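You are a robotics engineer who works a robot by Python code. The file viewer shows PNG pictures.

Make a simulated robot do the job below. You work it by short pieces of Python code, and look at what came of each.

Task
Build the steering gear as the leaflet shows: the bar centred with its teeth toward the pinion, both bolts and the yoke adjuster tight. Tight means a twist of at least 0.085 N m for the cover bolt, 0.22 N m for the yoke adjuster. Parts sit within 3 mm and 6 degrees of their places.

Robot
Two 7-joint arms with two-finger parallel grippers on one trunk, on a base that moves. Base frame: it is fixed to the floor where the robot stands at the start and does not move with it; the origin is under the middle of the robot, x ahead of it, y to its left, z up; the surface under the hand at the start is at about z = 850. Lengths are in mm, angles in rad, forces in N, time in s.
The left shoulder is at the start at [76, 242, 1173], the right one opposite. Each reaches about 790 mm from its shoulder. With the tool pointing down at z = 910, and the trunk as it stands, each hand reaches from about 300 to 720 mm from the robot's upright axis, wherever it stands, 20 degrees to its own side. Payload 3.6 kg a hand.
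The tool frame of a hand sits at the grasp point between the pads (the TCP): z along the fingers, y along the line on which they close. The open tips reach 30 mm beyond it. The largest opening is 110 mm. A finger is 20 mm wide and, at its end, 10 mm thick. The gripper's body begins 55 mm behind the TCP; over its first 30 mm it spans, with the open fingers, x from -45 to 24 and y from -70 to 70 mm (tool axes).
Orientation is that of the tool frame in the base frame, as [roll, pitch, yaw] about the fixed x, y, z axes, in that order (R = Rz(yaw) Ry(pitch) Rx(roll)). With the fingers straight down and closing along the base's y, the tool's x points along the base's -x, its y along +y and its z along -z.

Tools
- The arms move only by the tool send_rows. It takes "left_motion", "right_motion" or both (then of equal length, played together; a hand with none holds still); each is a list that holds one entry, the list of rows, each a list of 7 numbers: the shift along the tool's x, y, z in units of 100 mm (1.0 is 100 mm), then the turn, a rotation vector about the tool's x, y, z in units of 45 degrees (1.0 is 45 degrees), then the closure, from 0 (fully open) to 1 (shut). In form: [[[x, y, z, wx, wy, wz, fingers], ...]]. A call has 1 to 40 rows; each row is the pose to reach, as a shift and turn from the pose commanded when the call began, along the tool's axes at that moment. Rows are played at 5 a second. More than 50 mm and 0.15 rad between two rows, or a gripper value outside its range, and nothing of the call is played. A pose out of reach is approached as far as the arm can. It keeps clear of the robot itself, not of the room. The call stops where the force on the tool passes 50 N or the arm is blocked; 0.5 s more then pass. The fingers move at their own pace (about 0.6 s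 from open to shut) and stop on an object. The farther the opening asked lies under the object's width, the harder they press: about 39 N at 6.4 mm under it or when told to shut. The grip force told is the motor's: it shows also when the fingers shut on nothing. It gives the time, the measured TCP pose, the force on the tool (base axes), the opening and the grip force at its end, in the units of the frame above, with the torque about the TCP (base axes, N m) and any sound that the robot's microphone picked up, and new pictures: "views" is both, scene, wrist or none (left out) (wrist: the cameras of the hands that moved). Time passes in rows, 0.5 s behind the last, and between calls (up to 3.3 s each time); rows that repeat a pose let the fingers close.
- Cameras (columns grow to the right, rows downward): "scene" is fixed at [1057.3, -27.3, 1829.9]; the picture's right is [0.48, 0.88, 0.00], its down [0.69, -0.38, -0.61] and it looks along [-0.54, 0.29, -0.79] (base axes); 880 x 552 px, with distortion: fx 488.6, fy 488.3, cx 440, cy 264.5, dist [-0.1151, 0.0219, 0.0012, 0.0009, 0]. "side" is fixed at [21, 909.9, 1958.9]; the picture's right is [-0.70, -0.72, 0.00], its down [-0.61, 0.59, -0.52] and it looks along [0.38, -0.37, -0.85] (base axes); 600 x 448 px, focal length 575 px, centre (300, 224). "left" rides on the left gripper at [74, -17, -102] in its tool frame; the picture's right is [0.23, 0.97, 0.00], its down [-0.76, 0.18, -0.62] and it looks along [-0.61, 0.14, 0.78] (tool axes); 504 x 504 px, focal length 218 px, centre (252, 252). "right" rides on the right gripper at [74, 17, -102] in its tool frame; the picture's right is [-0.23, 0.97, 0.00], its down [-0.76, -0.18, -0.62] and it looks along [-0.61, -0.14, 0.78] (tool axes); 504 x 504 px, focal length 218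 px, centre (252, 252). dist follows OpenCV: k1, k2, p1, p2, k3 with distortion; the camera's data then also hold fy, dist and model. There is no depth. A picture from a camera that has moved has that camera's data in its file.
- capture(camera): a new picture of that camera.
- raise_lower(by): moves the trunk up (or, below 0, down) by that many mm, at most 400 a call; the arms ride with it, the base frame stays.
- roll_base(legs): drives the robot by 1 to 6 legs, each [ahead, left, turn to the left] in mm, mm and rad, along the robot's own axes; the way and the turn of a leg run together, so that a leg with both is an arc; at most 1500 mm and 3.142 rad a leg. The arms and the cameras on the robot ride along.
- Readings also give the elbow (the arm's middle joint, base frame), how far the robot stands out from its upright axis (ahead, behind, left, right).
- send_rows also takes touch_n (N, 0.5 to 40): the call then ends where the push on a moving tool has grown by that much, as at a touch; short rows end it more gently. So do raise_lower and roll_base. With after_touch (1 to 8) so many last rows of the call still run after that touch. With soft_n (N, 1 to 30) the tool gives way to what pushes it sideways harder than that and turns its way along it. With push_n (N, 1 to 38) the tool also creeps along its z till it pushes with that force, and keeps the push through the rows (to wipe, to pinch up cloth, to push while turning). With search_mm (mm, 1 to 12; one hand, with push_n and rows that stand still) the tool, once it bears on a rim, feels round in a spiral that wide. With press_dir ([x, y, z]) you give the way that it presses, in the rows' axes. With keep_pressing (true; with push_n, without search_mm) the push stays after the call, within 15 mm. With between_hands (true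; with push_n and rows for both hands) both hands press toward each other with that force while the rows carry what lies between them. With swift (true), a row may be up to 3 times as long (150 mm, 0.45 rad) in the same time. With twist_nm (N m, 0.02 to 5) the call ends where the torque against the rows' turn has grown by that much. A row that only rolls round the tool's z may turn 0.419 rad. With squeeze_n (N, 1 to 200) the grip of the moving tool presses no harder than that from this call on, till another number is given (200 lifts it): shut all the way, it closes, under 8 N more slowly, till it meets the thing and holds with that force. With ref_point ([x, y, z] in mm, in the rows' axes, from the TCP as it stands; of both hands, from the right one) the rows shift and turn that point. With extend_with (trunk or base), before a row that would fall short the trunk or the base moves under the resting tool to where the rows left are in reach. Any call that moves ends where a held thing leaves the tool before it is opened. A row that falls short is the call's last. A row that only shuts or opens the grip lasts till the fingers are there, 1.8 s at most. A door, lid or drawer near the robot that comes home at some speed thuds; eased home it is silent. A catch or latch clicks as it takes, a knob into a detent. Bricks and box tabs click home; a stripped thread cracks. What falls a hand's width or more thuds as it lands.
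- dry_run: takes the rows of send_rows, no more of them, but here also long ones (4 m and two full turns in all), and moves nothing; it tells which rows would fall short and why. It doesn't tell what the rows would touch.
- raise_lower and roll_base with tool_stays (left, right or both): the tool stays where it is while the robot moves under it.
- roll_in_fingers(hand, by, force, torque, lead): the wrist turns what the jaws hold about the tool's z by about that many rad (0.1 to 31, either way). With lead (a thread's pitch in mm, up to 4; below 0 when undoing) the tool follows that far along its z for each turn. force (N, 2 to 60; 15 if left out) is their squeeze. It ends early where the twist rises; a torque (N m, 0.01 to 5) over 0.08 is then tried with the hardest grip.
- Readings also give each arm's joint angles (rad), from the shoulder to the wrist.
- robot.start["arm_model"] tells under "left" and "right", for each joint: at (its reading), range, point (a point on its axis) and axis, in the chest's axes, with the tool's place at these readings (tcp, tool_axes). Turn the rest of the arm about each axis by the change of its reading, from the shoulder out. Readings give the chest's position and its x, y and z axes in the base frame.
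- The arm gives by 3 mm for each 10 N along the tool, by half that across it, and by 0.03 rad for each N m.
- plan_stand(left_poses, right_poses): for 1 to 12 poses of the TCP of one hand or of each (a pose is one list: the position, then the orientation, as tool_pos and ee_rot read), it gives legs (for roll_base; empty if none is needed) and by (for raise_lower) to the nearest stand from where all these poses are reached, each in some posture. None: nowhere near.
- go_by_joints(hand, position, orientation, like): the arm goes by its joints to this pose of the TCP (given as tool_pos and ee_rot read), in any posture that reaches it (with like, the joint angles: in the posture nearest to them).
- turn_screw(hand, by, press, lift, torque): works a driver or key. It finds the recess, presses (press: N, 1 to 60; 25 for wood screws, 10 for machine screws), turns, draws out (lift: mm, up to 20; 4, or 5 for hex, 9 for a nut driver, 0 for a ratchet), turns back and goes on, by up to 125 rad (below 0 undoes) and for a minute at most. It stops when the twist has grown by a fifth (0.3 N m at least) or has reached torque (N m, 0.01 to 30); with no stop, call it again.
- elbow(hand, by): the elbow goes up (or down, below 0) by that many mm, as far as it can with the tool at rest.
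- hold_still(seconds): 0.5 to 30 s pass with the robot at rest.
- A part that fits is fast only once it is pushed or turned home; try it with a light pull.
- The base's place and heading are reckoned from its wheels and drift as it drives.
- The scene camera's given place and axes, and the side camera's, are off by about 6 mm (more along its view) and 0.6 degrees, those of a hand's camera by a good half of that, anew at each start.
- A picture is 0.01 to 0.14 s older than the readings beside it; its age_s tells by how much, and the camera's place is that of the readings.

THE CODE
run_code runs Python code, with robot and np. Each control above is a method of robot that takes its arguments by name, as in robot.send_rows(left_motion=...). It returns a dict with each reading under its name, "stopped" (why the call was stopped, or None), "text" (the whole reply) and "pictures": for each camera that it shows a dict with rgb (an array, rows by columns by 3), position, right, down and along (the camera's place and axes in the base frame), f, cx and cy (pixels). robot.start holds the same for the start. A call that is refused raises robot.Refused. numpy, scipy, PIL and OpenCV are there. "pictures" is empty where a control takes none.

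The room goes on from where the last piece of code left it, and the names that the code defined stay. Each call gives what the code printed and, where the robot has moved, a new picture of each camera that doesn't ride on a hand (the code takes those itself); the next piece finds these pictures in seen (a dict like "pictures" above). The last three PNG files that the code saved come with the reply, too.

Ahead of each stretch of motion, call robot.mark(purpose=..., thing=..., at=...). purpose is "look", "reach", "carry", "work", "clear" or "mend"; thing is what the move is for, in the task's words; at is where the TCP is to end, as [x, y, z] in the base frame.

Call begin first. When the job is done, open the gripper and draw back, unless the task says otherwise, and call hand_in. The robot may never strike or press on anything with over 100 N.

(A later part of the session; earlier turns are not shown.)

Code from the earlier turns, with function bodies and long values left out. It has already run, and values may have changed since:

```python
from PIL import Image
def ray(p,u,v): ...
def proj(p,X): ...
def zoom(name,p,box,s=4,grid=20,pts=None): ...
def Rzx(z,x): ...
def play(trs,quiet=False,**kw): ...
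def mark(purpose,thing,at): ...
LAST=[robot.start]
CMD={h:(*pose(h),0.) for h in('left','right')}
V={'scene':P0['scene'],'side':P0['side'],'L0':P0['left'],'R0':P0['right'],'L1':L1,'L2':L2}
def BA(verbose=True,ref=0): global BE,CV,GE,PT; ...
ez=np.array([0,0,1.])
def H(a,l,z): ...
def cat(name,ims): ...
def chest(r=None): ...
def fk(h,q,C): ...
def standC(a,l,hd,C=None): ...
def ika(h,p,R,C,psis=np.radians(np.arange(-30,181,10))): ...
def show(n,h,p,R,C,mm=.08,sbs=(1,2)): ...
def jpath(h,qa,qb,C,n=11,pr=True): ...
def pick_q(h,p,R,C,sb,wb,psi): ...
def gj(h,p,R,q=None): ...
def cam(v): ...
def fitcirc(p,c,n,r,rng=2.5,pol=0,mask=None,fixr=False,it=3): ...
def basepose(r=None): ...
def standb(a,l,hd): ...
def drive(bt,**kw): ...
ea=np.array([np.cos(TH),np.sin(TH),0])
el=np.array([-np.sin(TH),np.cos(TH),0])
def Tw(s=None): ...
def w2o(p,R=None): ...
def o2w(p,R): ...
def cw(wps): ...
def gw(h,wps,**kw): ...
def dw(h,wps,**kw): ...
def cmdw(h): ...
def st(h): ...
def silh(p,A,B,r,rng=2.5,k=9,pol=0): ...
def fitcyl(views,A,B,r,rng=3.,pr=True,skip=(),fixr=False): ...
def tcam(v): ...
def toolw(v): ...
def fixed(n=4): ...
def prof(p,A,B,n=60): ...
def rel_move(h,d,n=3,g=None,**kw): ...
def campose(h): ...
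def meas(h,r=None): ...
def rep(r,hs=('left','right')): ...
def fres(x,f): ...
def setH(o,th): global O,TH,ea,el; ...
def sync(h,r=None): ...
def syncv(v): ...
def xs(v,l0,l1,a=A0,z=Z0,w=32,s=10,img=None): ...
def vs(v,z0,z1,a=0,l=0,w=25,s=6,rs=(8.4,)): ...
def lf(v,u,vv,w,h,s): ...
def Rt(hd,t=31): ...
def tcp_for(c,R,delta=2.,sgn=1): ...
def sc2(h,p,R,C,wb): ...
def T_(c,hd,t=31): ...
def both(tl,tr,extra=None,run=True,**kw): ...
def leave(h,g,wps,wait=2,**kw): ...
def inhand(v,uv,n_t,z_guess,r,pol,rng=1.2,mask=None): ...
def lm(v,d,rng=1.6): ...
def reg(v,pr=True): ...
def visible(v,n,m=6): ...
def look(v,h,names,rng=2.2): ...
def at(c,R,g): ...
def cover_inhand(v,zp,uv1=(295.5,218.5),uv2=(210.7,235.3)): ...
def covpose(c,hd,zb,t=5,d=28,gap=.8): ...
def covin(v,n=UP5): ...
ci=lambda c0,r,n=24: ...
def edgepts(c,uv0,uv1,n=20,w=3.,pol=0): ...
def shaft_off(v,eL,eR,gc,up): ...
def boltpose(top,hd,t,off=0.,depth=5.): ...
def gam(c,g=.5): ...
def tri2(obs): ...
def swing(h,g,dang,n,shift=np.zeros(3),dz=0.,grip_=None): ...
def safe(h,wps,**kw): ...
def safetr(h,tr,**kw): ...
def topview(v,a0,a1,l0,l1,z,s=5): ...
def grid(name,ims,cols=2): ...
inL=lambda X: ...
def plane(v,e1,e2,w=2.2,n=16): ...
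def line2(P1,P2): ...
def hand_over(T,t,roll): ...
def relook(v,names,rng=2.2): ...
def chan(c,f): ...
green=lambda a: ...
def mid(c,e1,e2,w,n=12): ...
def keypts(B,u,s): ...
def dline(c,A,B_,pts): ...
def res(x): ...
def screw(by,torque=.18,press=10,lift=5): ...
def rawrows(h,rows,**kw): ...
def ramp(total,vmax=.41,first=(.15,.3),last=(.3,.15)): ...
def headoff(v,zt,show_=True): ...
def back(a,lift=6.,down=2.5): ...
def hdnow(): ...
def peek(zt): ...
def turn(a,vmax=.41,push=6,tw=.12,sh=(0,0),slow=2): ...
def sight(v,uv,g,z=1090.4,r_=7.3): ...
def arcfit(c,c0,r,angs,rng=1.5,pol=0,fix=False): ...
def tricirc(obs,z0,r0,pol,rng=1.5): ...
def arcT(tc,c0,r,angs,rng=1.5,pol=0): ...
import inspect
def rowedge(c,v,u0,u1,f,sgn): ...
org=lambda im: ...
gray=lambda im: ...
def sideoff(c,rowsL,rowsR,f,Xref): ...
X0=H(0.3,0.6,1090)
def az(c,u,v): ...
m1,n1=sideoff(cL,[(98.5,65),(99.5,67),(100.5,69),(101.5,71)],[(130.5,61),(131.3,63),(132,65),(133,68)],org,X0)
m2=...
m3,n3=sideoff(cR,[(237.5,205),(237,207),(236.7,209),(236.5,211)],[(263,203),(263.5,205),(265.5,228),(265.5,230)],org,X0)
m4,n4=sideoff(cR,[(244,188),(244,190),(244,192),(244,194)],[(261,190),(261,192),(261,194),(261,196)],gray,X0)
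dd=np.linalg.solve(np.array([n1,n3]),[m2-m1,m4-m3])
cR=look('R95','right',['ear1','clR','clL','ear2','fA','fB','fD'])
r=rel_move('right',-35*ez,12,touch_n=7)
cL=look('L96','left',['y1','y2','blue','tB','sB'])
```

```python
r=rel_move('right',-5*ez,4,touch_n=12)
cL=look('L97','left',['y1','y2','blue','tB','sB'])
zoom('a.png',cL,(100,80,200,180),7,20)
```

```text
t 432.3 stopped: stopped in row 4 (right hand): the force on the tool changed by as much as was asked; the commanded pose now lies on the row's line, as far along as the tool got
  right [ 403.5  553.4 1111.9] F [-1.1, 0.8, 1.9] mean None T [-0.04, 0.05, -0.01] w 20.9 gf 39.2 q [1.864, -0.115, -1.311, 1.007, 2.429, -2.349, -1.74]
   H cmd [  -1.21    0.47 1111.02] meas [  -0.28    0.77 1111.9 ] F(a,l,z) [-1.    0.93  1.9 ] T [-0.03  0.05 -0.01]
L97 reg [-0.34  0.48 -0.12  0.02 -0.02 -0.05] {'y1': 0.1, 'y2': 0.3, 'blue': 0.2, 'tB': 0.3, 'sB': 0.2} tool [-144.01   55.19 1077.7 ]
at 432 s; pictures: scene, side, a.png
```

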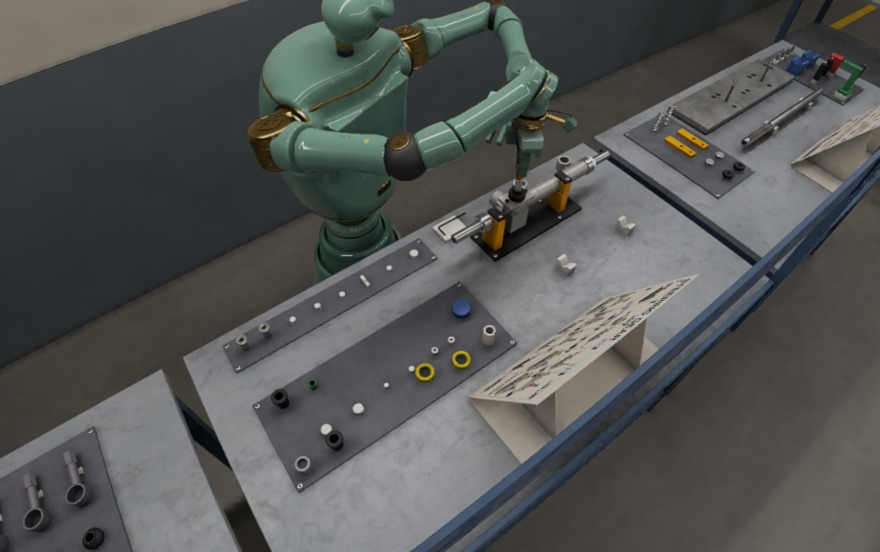

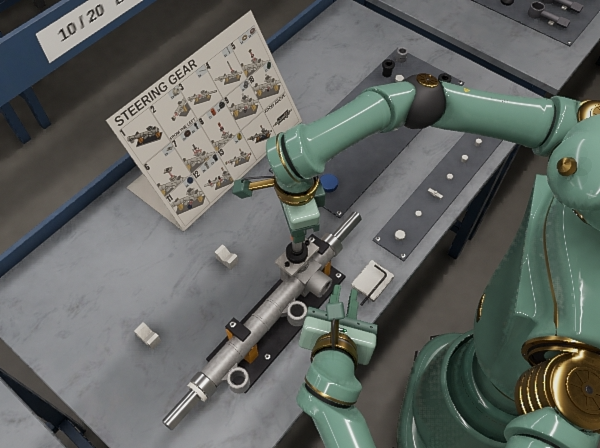

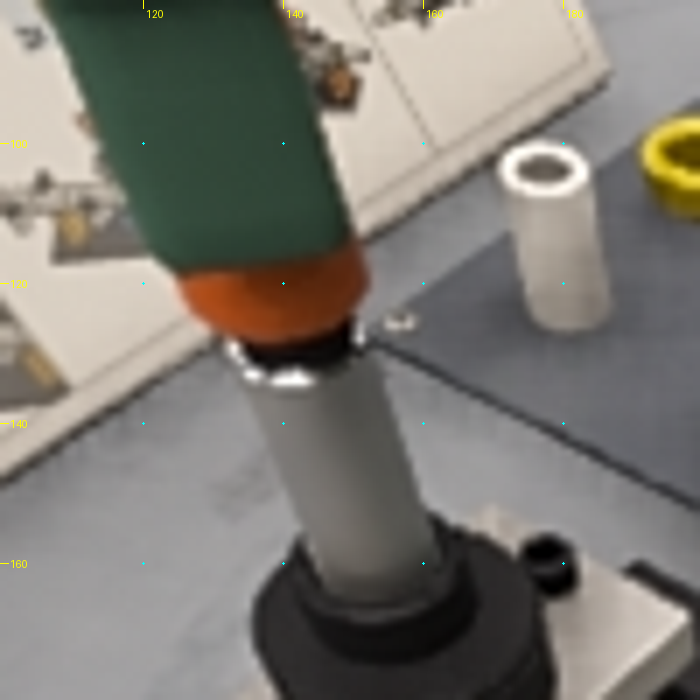

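```python
r=rel_move('right',3.3*ez,2,hold=2)
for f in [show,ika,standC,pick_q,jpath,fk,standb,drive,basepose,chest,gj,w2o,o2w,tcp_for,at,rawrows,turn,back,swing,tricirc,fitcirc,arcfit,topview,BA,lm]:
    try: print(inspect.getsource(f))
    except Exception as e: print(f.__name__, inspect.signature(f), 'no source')
print(robot.start['arm_model']['left'])
```

```text
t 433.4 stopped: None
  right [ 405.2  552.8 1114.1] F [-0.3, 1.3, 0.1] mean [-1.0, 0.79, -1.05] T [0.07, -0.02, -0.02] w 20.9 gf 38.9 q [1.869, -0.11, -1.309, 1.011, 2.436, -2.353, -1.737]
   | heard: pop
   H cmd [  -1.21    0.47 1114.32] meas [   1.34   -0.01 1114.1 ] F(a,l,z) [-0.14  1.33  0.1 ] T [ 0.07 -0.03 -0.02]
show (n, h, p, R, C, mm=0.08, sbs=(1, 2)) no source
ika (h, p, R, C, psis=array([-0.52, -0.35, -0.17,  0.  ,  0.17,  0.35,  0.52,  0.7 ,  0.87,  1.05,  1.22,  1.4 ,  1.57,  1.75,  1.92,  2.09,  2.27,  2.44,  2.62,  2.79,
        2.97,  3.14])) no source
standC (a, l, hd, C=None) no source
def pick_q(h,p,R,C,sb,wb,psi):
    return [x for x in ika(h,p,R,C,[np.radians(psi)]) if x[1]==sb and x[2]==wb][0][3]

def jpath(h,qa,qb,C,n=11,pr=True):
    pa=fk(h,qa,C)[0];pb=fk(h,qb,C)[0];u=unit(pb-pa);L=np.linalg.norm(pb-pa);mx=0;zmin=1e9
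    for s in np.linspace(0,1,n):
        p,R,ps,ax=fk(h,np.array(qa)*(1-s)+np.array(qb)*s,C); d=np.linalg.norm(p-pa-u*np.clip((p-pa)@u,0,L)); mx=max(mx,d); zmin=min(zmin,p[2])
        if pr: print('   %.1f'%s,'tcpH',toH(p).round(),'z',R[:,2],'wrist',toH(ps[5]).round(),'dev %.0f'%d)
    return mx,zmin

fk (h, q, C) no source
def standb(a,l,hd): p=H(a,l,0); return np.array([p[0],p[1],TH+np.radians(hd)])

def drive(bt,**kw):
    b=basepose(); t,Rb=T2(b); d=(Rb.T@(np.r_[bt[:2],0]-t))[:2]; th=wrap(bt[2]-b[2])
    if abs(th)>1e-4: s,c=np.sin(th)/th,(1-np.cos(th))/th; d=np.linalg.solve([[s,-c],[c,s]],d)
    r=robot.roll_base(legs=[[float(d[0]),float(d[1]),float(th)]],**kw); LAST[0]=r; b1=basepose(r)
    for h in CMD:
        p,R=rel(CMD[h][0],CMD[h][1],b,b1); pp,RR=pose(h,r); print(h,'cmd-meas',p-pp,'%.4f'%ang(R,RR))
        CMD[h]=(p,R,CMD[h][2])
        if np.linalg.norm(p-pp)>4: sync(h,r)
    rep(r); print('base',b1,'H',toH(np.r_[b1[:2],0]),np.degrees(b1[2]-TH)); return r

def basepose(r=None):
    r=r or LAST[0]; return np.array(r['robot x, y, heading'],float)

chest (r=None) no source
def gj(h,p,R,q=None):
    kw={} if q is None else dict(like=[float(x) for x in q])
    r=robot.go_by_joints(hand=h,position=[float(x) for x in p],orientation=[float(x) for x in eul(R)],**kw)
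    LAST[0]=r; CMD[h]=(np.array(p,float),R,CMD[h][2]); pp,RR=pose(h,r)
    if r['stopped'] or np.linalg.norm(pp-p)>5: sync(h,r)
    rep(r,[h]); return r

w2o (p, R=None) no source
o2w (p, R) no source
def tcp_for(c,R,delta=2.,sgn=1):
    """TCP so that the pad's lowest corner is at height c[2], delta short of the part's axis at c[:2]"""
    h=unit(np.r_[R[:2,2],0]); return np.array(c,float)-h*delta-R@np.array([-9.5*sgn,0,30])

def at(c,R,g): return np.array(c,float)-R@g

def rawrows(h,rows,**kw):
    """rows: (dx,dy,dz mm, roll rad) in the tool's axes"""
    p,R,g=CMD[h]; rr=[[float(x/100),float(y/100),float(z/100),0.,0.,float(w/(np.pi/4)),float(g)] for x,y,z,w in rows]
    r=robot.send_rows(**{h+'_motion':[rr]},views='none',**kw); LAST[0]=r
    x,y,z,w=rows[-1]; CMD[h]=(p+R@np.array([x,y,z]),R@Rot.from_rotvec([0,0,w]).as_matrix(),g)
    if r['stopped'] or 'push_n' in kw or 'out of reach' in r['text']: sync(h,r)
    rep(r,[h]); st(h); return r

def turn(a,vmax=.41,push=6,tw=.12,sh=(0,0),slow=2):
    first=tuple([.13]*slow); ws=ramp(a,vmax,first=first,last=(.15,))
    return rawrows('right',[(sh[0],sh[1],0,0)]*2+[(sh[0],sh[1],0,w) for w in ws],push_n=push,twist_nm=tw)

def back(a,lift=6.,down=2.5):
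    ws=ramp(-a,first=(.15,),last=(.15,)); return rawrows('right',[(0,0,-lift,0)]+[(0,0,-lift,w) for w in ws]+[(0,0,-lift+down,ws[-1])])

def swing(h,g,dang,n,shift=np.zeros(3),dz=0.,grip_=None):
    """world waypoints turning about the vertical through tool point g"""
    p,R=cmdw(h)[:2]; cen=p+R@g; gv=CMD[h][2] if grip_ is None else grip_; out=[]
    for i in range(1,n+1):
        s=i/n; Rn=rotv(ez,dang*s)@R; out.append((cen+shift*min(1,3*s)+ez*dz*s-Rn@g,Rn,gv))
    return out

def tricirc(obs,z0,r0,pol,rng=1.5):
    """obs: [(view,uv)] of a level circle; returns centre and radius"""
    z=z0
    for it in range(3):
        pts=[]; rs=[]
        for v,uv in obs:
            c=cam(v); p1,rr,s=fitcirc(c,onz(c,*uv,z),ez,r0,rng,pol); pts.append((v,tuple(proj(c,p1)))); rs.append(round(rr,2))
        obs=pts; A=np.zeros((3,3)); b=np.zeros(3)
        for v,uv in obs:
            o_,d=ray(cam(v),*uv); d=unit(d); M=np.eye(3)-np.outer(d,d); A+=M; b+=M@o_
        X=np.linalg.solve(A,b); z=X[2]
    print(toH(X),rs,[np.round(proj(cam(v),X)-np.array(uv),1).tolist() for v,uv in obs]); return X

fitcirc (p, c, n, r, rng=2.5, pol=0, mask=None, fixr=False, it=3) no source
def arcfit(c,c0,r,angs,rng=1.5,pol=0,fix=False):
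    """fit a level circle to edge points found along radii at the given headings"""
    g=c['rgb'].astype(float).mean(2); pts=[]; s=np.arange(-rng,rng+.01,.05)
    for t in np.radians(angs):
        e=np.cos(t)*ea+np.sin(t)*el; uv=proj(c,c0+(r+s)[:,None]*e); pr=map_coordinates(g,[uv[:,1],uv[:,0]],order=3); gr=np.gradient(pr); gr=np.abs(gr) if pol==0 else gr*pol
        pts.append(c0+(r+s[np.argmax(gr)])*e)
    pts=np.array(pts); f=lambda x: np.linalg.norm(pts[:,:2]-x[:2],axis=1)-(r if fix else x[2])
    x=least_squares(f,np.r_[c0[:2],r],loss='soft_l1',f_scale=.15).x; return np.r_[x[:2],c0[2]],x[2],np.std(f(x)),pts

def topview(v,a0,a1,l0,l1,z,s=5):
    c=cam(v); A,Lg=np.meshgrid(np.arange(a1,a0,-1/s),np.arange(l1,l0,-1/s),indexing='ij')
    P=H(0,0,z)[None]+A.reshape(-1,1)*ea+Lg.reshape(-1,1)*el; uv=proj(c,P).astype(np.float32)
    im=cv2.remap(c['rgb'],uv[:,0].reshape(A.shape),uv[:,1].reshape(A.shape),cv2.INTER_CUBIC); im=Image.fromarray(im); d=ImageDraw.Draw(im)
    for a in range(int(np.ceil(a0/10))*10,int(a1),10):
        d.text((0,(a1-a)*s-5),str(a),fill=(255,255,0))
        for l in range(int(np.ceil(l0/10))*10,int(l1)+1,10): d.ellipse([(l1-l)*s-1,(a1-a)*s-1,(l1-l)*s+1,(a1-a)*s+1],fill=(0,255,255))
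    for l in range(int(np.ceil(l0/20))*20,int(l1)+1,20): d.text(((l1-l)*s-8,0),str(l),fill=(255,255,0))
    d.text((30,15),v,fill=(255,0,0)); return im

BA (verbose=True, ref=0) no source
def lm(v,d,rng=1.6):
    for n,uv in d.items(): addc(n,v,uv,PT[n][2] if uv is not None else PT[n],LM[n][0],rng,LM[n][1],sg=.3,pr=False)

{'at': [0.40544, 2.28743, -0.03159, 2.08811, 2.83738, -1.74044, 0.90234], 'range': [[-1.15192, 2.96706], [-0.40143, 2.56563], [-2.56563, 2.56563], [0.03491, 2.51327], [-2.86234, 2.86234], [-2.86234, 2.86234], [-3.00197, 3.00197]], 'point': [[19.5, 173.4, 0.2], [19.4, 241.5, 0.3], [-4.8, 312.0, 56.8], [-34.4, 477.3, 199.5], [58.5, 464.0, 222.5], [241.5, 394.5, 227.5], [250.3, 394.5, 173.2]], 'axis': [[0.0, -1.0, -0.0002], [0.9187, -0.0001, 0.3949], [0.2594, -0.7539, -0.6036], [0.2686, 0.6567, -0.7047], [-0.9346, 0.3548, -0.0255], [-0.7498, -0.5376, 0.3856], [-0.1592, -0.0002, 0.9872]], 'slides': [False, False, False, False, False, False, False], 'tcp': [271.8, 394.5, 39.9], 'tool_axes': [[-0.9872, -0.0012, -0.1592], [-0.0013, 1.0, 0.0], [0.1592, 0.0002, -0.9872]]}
at 433 s; pictures: scene, side
```

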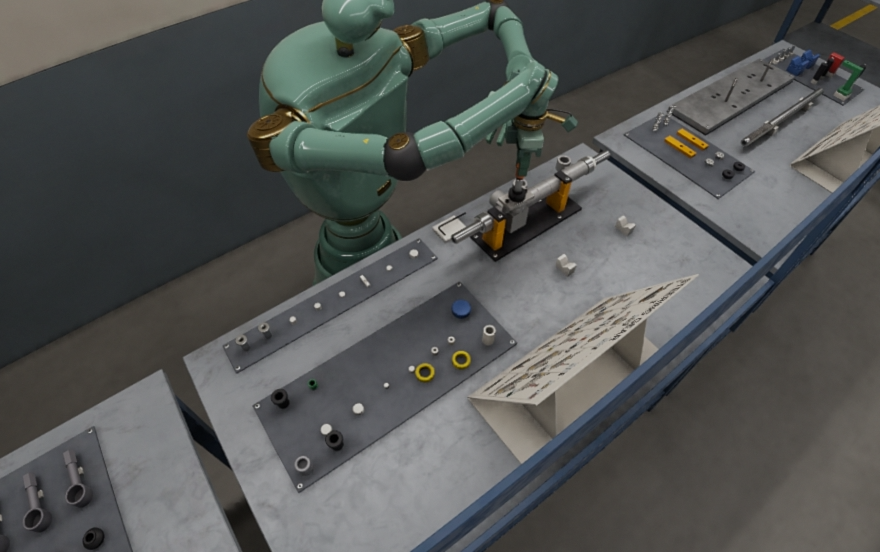

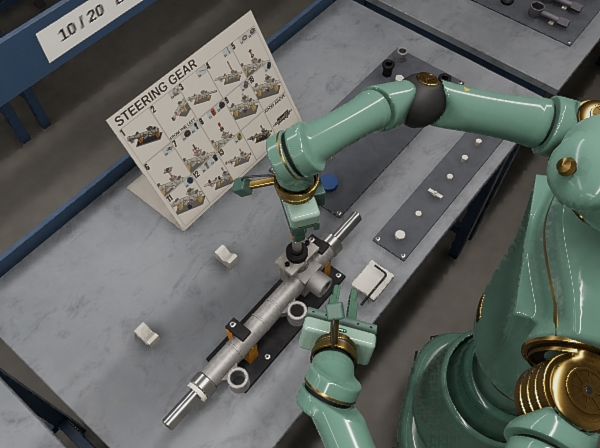

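```python
mark('mend','orange cap',H(0.9,0.2,1112))
r=rel_move('right',25*ez+0.6*ea-0.3*el,4)
cL=look('L98','left',['y1','y2','blue','tB','sB']); cR=look('R98','right',['ear1','clR','clL','ear2','fB','fD'])
cat('a.png',[zoom(None,cR,(170,140,330,300),5,20),zoom(None,cL,(80,30,240,190),5,20)])
```

```text
t 434.5 stopped: None
  right [ 405.   551.5 1139.2] F [0.6, -0.2, 0.9] mean None T [-0.01, 0.02, 0.0] w 20.9 gf 38.8 q [1.93, -0.129, -1.311, 0.956, 2.508, -2.396, -1.73]
   H cmd [  -0.61    0.17 1139.32] meas [   1.01   -1.28 1139.2 ] F(a,l,z) [ 0.57 -0.27  0.9 ] T [-0.01  0.02  0.  ]
L98 reg [-0.23  0.23 -0.11  0.01  0.01 -0.04] {'y1': 0.1, 'y2': 0.2, 'blue': 0.2, 'tB': 0.2, 'sB': 0.2} tool [-143.78   54.82 1077.7 ]
R98 reg [1.02 0.44 0.99 0.11 0.07 0.03] {'ear1': 0.4, 'clR': 0.3, 'ear2': 0.6, 'fB': 0.5, 'fD': 0.1} tool [   0.84   -0.04 1139.83]
at 434 s; pictures: scene, side, a.png
```

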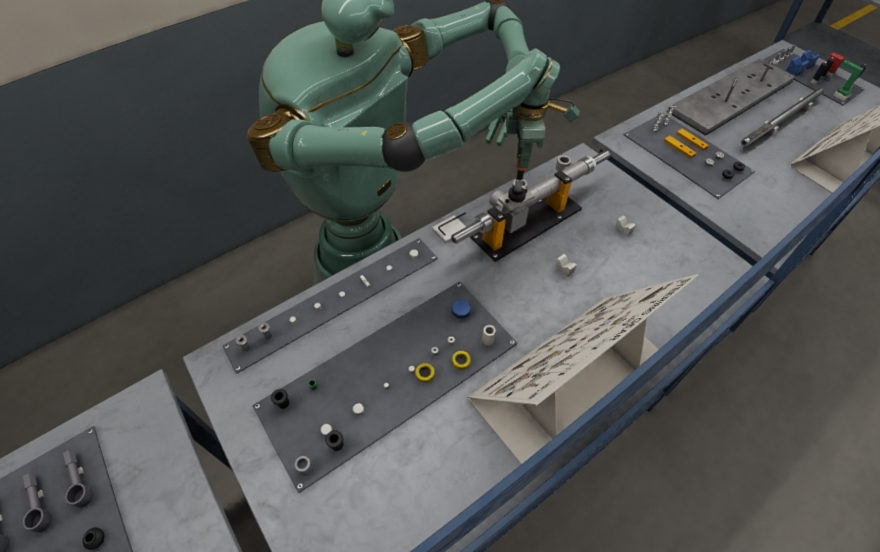

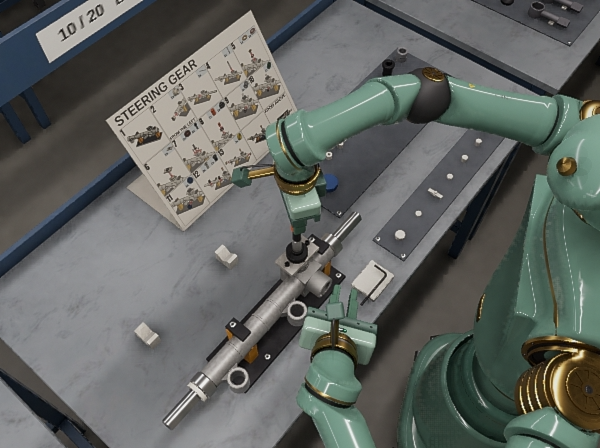

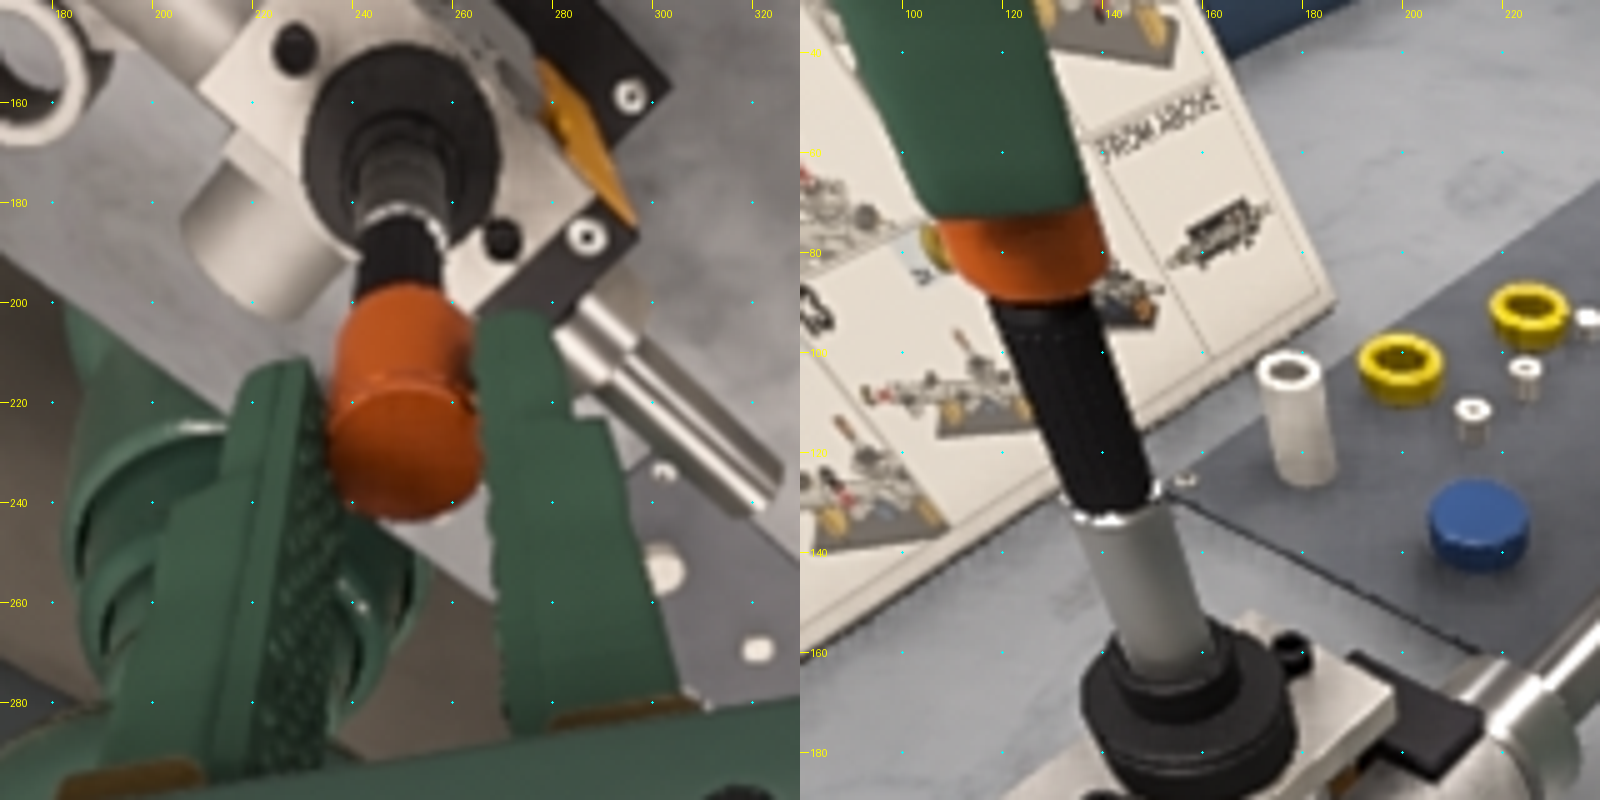

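```python
p,R,g=CMD['right']; Tm=Tw()[0].T
tr=[(p+Tm@(1.1*el+0.5*ea-1.5*ez),R,g)]+[(p+Tm@(1.1*el+0.9*ea-d*ez),R,g) for d in [4,7,11,16,21,25,27.5,29.5,31,31]]
r=play({'right':tr},touch_n=15); st('right')
```

```text
t 436.8 stopped: None
  right [ 404.8  552.9 1110.4] F [-1.4, 0.7, 9.0] mean None T [-0.07, 0.13, 0.01] w 20.9 gf 39.3 q [1.861, -0.115, -1.307, 1.004, 2.426, -2.349, -1.744]
   | heard: snap
   H cmd [   0.29    1.27 1108.32] meas [   0.95    0.13 1110.4 ] F(a,l,z) [-1.31  0.86  9.  ] T [-0.05  0.14  0.01]
at 437 s; pictures: scene, side
```

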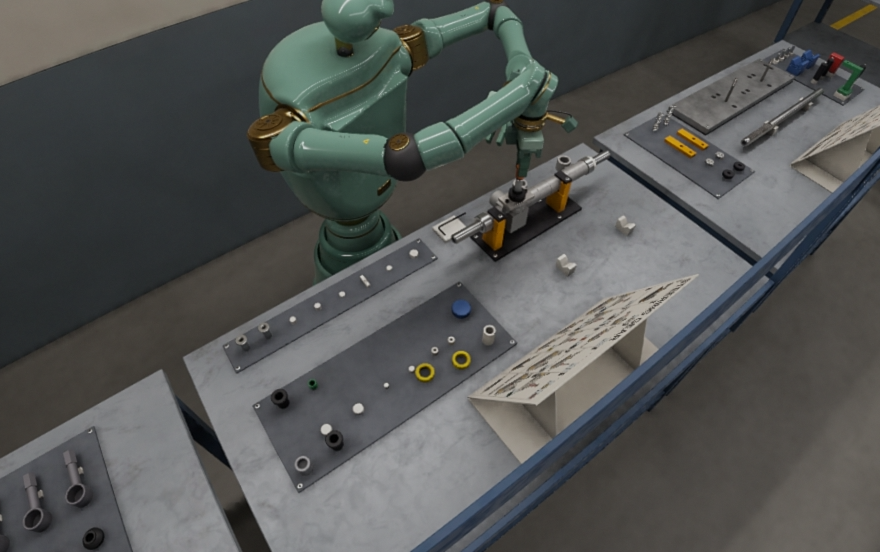

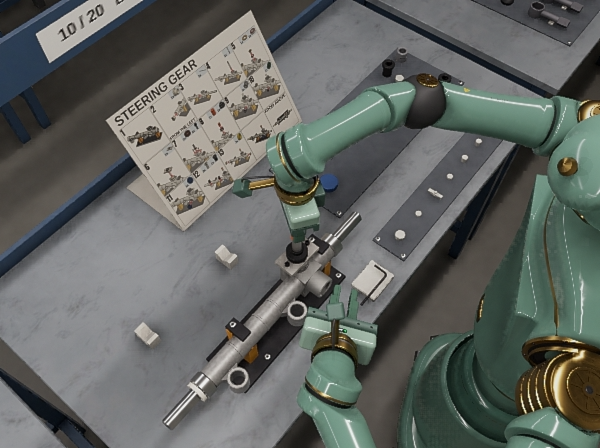

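```python
mark('work','orange cap',H(0.9,0.2,1112))
r=rel_move('right',3.9*ez,2,hold=2)
```

```text
t 437.7 stopped: None
  right [ 405.2  553.1 1110.4] F [-2.3, 0.8, -1.5] mean [-2.29, 0.24, -1.06] T [-0.05, 0.17, -0.01] w 20.9 gf 38.8 q [1.864, -0.115, -1.307, 1.0, 2.431, -2.353, -1.744]
   H cmd [   0.29    1.27 1112.22] meas [   1.37    0.29 1110.4 ] F(a,l,z) [-2.19  1.07 -1.5 ] T [-0.03  0.17 -0.01]
at 438 s; pictures: scene, side
```

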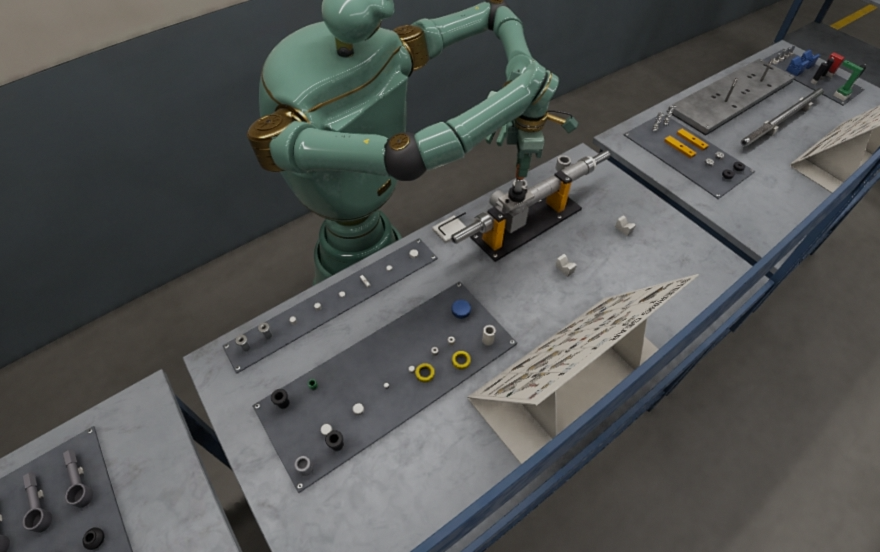

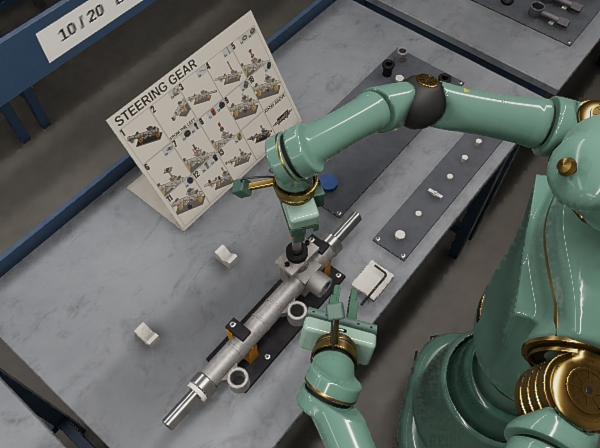

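```python
print(LAST[0]['text'][:1500])
print(chest())
x=ika('left',*w2o(H(215,-710,904),Rt(-30,0)),standC(-470,-570,-25)); print(len(x), x[:2])
show('yoke','left',*w2o(H(215,-710,904),Rt(-30,0)),standC(-470,-570,-25))
show('bore','left',*w2o(H(-101,0,942),Rzx(ea,ez)),standC(-470,-570,-25))
show('bore','right',*w2o(H(-101,0,942),Rzx(ea,ez)),standC(-470,-233,20))
show('bore','left',*w2o(H(-101,0,942),Rzx(ea,ez)),standC(-470,-233,20))
```

```text
time_s: 437.7
left_tool_pos: [254.0, 591.8, 1078.4]
left_ee_rot: [-2.878, -1.129, -1.26]
left_force: [-0.4, -0.2, 0.1]
left_mean force: [-0.19, -0.14, 0.17]
left_torque: [0.05, -0.03, 0.01]
left_width: 17.8
left_finger_force: 0.0
left_joint angles: [1.92, 1.328, -1.845, 2.227, -0.826, 0.709, -1.395]
left_elbow: [-116.9, 827.8, 1186.4]
right_tool_pos: [405.2, 553.1, 1110.4]
right_ee_rot: [3.141, 0.003, 1.071]
right_force: [-2.3, 0.8, -1.5]
right_mean force: [-2.29, 0.24, -1.06]
right_torque: [-0.05, 0.17, -0.01]
right_width: 20.9
right_finger_force: 38.8
right_joint angles: [1.864, -0.115, -1.307, 1.0, 2.431, -2.353, -1.744]
right_elbow: [381.1, 275.8, 1224.3]
right joints allow a turn about the tool's z of: [5.236, -1.571]
trunk travel left (down, up): [-290.0, 473.0]
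robot x, y, heading: [-39.2, 265.3, 0.458]
stands out: [619.0, 295.0, 607.0, 302.0]
chest position: [14.5, 292.7, 1177.6]
chest axes: [[0.8843, 0.4398, -0.1567], [-0.4454, 0.8953, -0.0004], [0.1401, 0.0701, 0.9876]]
(array([  14.5,  292.7, 1177.6]), array([[ 0.88, -0.45,  0.14],
       [ 0.44,  0.9 ,  0.07],
       [-0.16, -0.  ,  0.99]]))
88 [(-30, 1, 'A', array([ 1.46, -0.21,  0.48,  0.32,  0.11, -1.93, -2.57]), np.float64(0.19524969394410535), array([ 429.25,  -13.54, 1115.85])), (-30, 1, 'B', array([ 1.46, -0.21,  0.48,  0.32,  2.  ,  1.93, -0.67]), np.float64(0.19524969394410535), array([ 429.25,  -13.54, 1115.85]))]
yoke 
    1A psi -30 .. 130 (17) best 80 [ 1.57  0.02 -1.42  0.32  1.93 -1.77 -2.4 ] [ -27. -541. 1129.]
    1B psi -30 .. 140 (14) best 80 [ 1.57  0.02 -1.42  0.32 -2.31  1.77 -0.35] [ -27. -541. 1129.]
bore 
    1A psi -30 .. 60 (10) best 30 [-0.31  0.15  1.7   1.61  2.34 -1.4   2.22] [-393. -262.  903.]
    1B psi -20 .. 90 (12) best 50 [-0.56  0.14  1.48  1.61 -1.21  1.12 -1.78] [-445. -239.  941.]
    2A psi 140 .. 140 (1) best 140 [ 1.6   2.46 -2.47  1.61 -1.73 -1.26  0.68] [-419. -100. 1179.]
bore 
    1A psi 30 .. 40 (2) best 40 [ 0.77 -0.3  -1.55  1.38  1.06  2.61  0.39] [-195. -267.  937.]
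    1B psi 30 .. 40 (2) best 40 [ 0.77 -0.3  -1.55  1.38  0.07 -2.61 -0.61] [-195. -267.  937.]
bore 
    1A psi -30 .. 110 (15) best 80 [ 0.99  0.82 -1.78  2.31 -0.51 -1.51 -0.97] [-389.  270. 1010.]
    1B psi -30 .. 110 (13) best 80 [ 0.99  0.82 -1.78  2.31  1.76  1.51  1.3 ] [-389.  270. 1010.]
at 438 s; pictures: none, as the robot has not moved
```

```python
Xl=H(330,-160,980)
L_=[]
for v in V:
    try:
        c=cam(v)
    except Exception as e: continue
    if c['rgb'].shape[0]!=504: continue
    d=Xl-c['position']; 
    if d@c['along']<=0: continue
    uv=proj(c,Xl)
    if 0<uv[0]<504 and 0<uv[1]<280: L_.append((round(np.linalg.norm(d)),v,uv.round()))
print(sorted(L_,key=lambda x:x[0])[:12])
import glob; print(glob.glob('*.png'))
```

```text
[(197, 'L2', array([227., 187.])), (250, 'L18', array([102., 254.])), (286, 'L17', array([119., 225.])), (597, 'L43', array([71., 35.])), (597, 'L44', array([71., 35.])), (597, 'LK51', array([71., 36.])), (597, 'LK52', array([72., 35.])), (597, 'LK53', array([71., 36.])), (597, 'LK54', array([71., 36.])), (597, 'LK55', array([71., 36.])), (597, 'LK56', array([71., 35.])), (597, 'LK57', array([71., 36.]))]
['r.png', 'leaf.png', 'a.png', 'c.png', 'l.png', 'b.png']
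at 438 s; pictures: none, as the robot has not moved
```

```python
zoom('a.png',cam('L2'),(0,0,504,300),3.4,0)
im=Image.open('leaf.png'); print(im.size); im.save('b.png')
```

```text
(1075, 1200)
at 438 s; pictures: a.png, b.png
```

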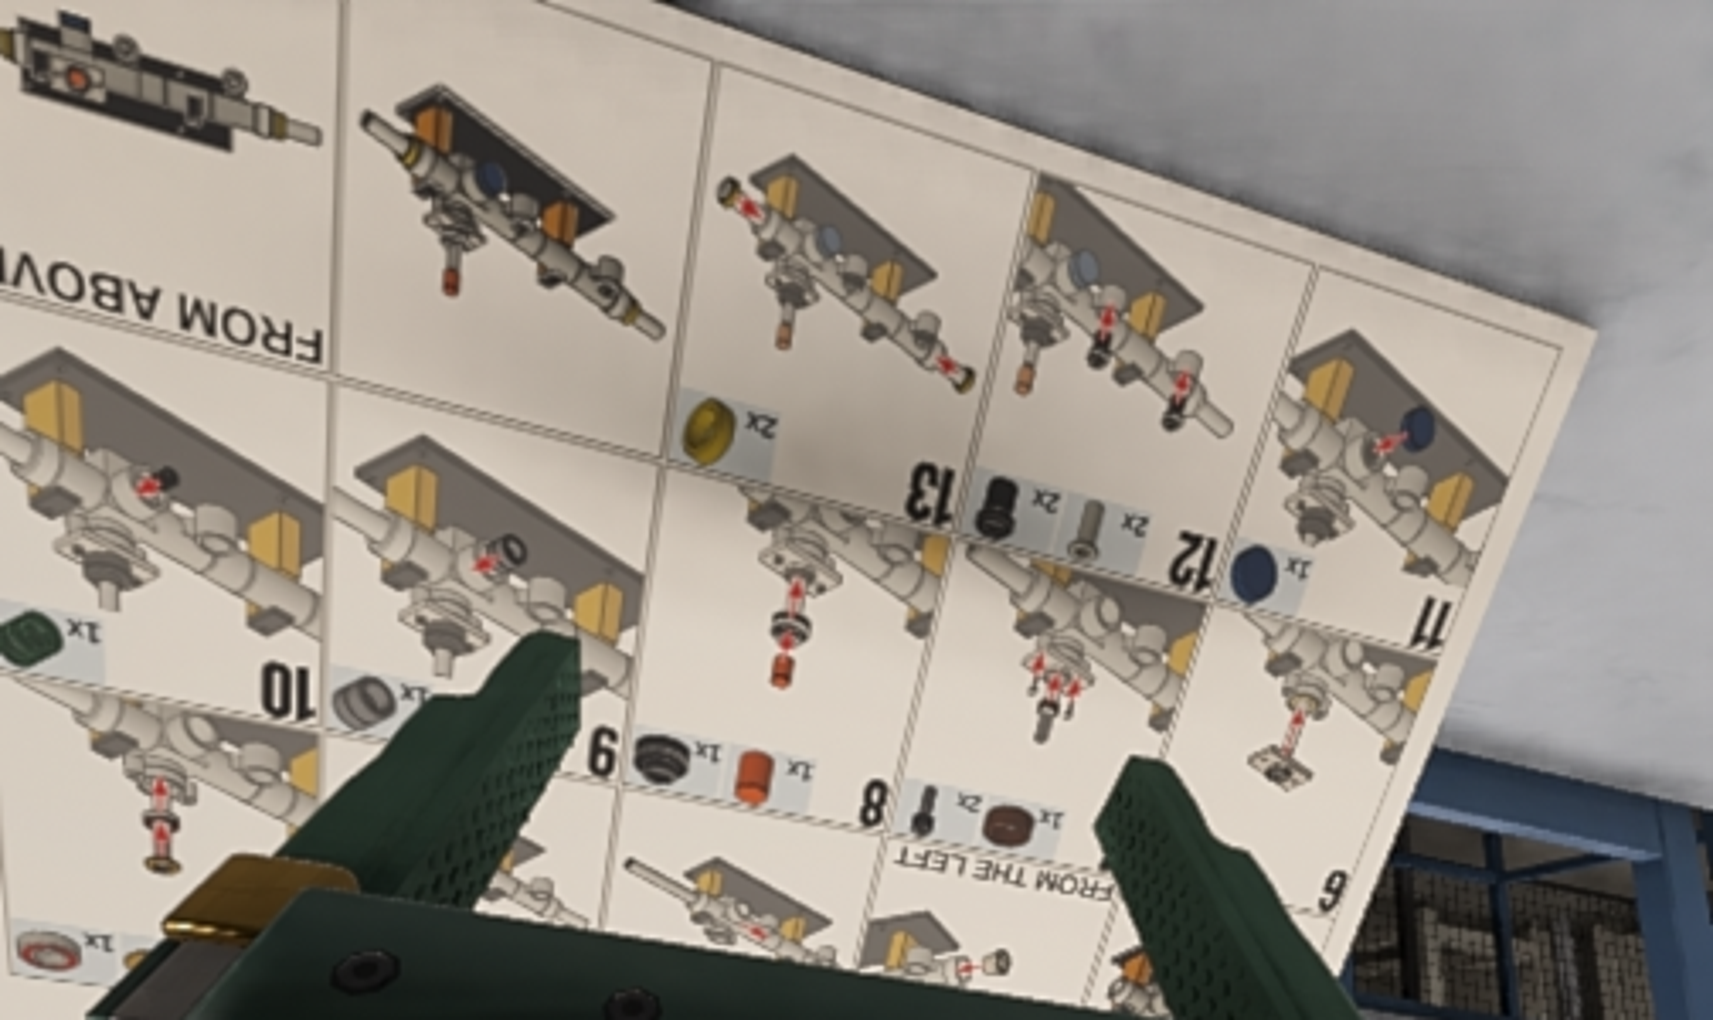

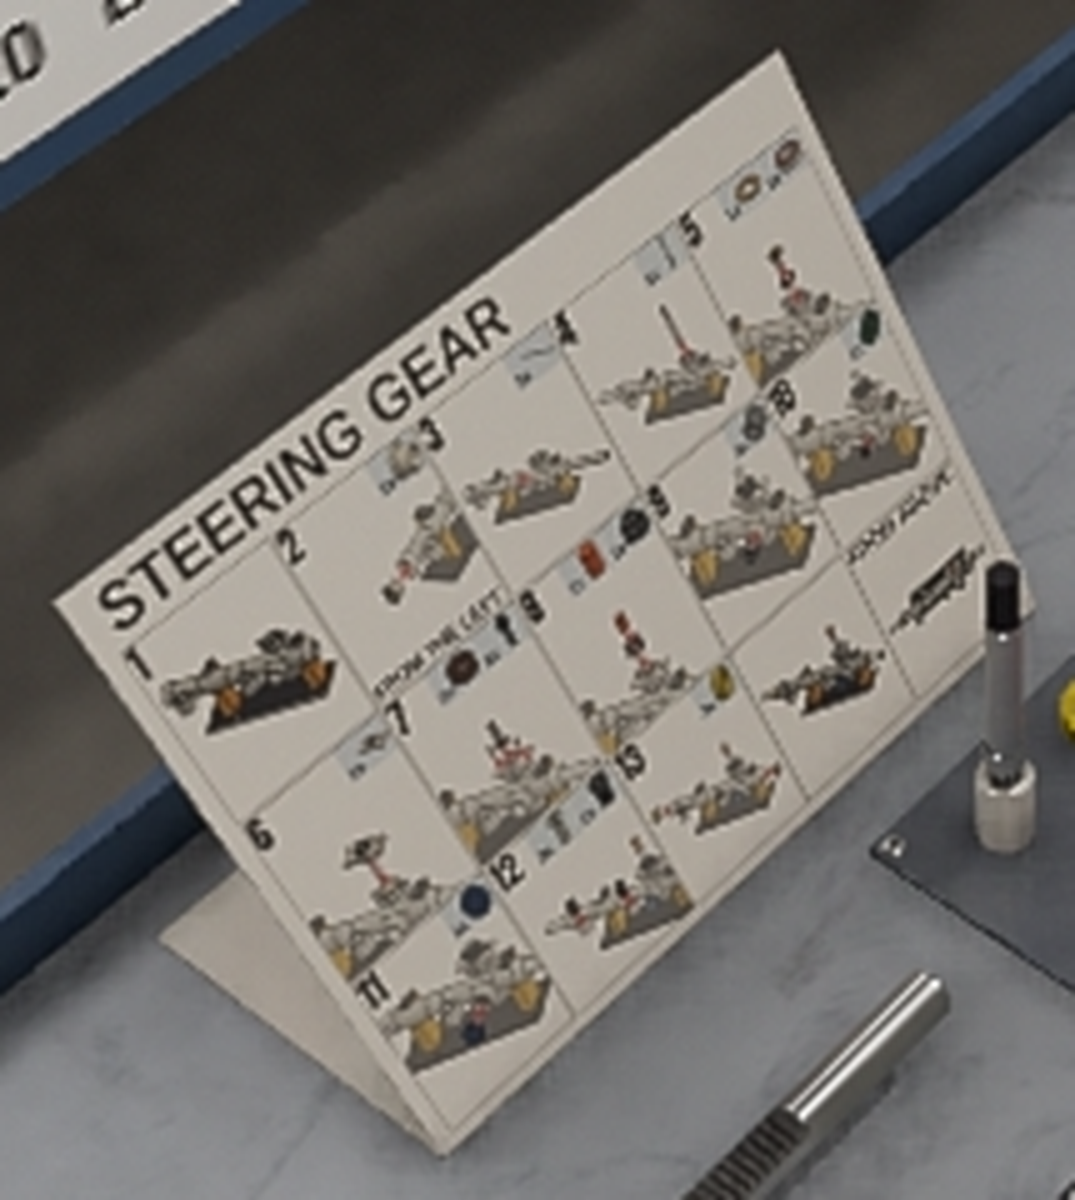

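```python
c=cam('L2')
cat('a.png',[zoom(None,c,(90,120,190,220),8,0).rotate(180),zoom(None,c,(0,105,100,205),8,0).rotate(180)])
cat('b.png',[zoom(None,c,(355,90,455,190),8,0).rotate(180),zoom(None,c,(275,65,375,165),8,0).rotate(180)])
zoom('c.png',c,(0,0,210,110),8,0); Image.open('c.png').rotate(180).save('c.png')
```

```text
at 438 s; pictures: a.png, b.png, c.png
```

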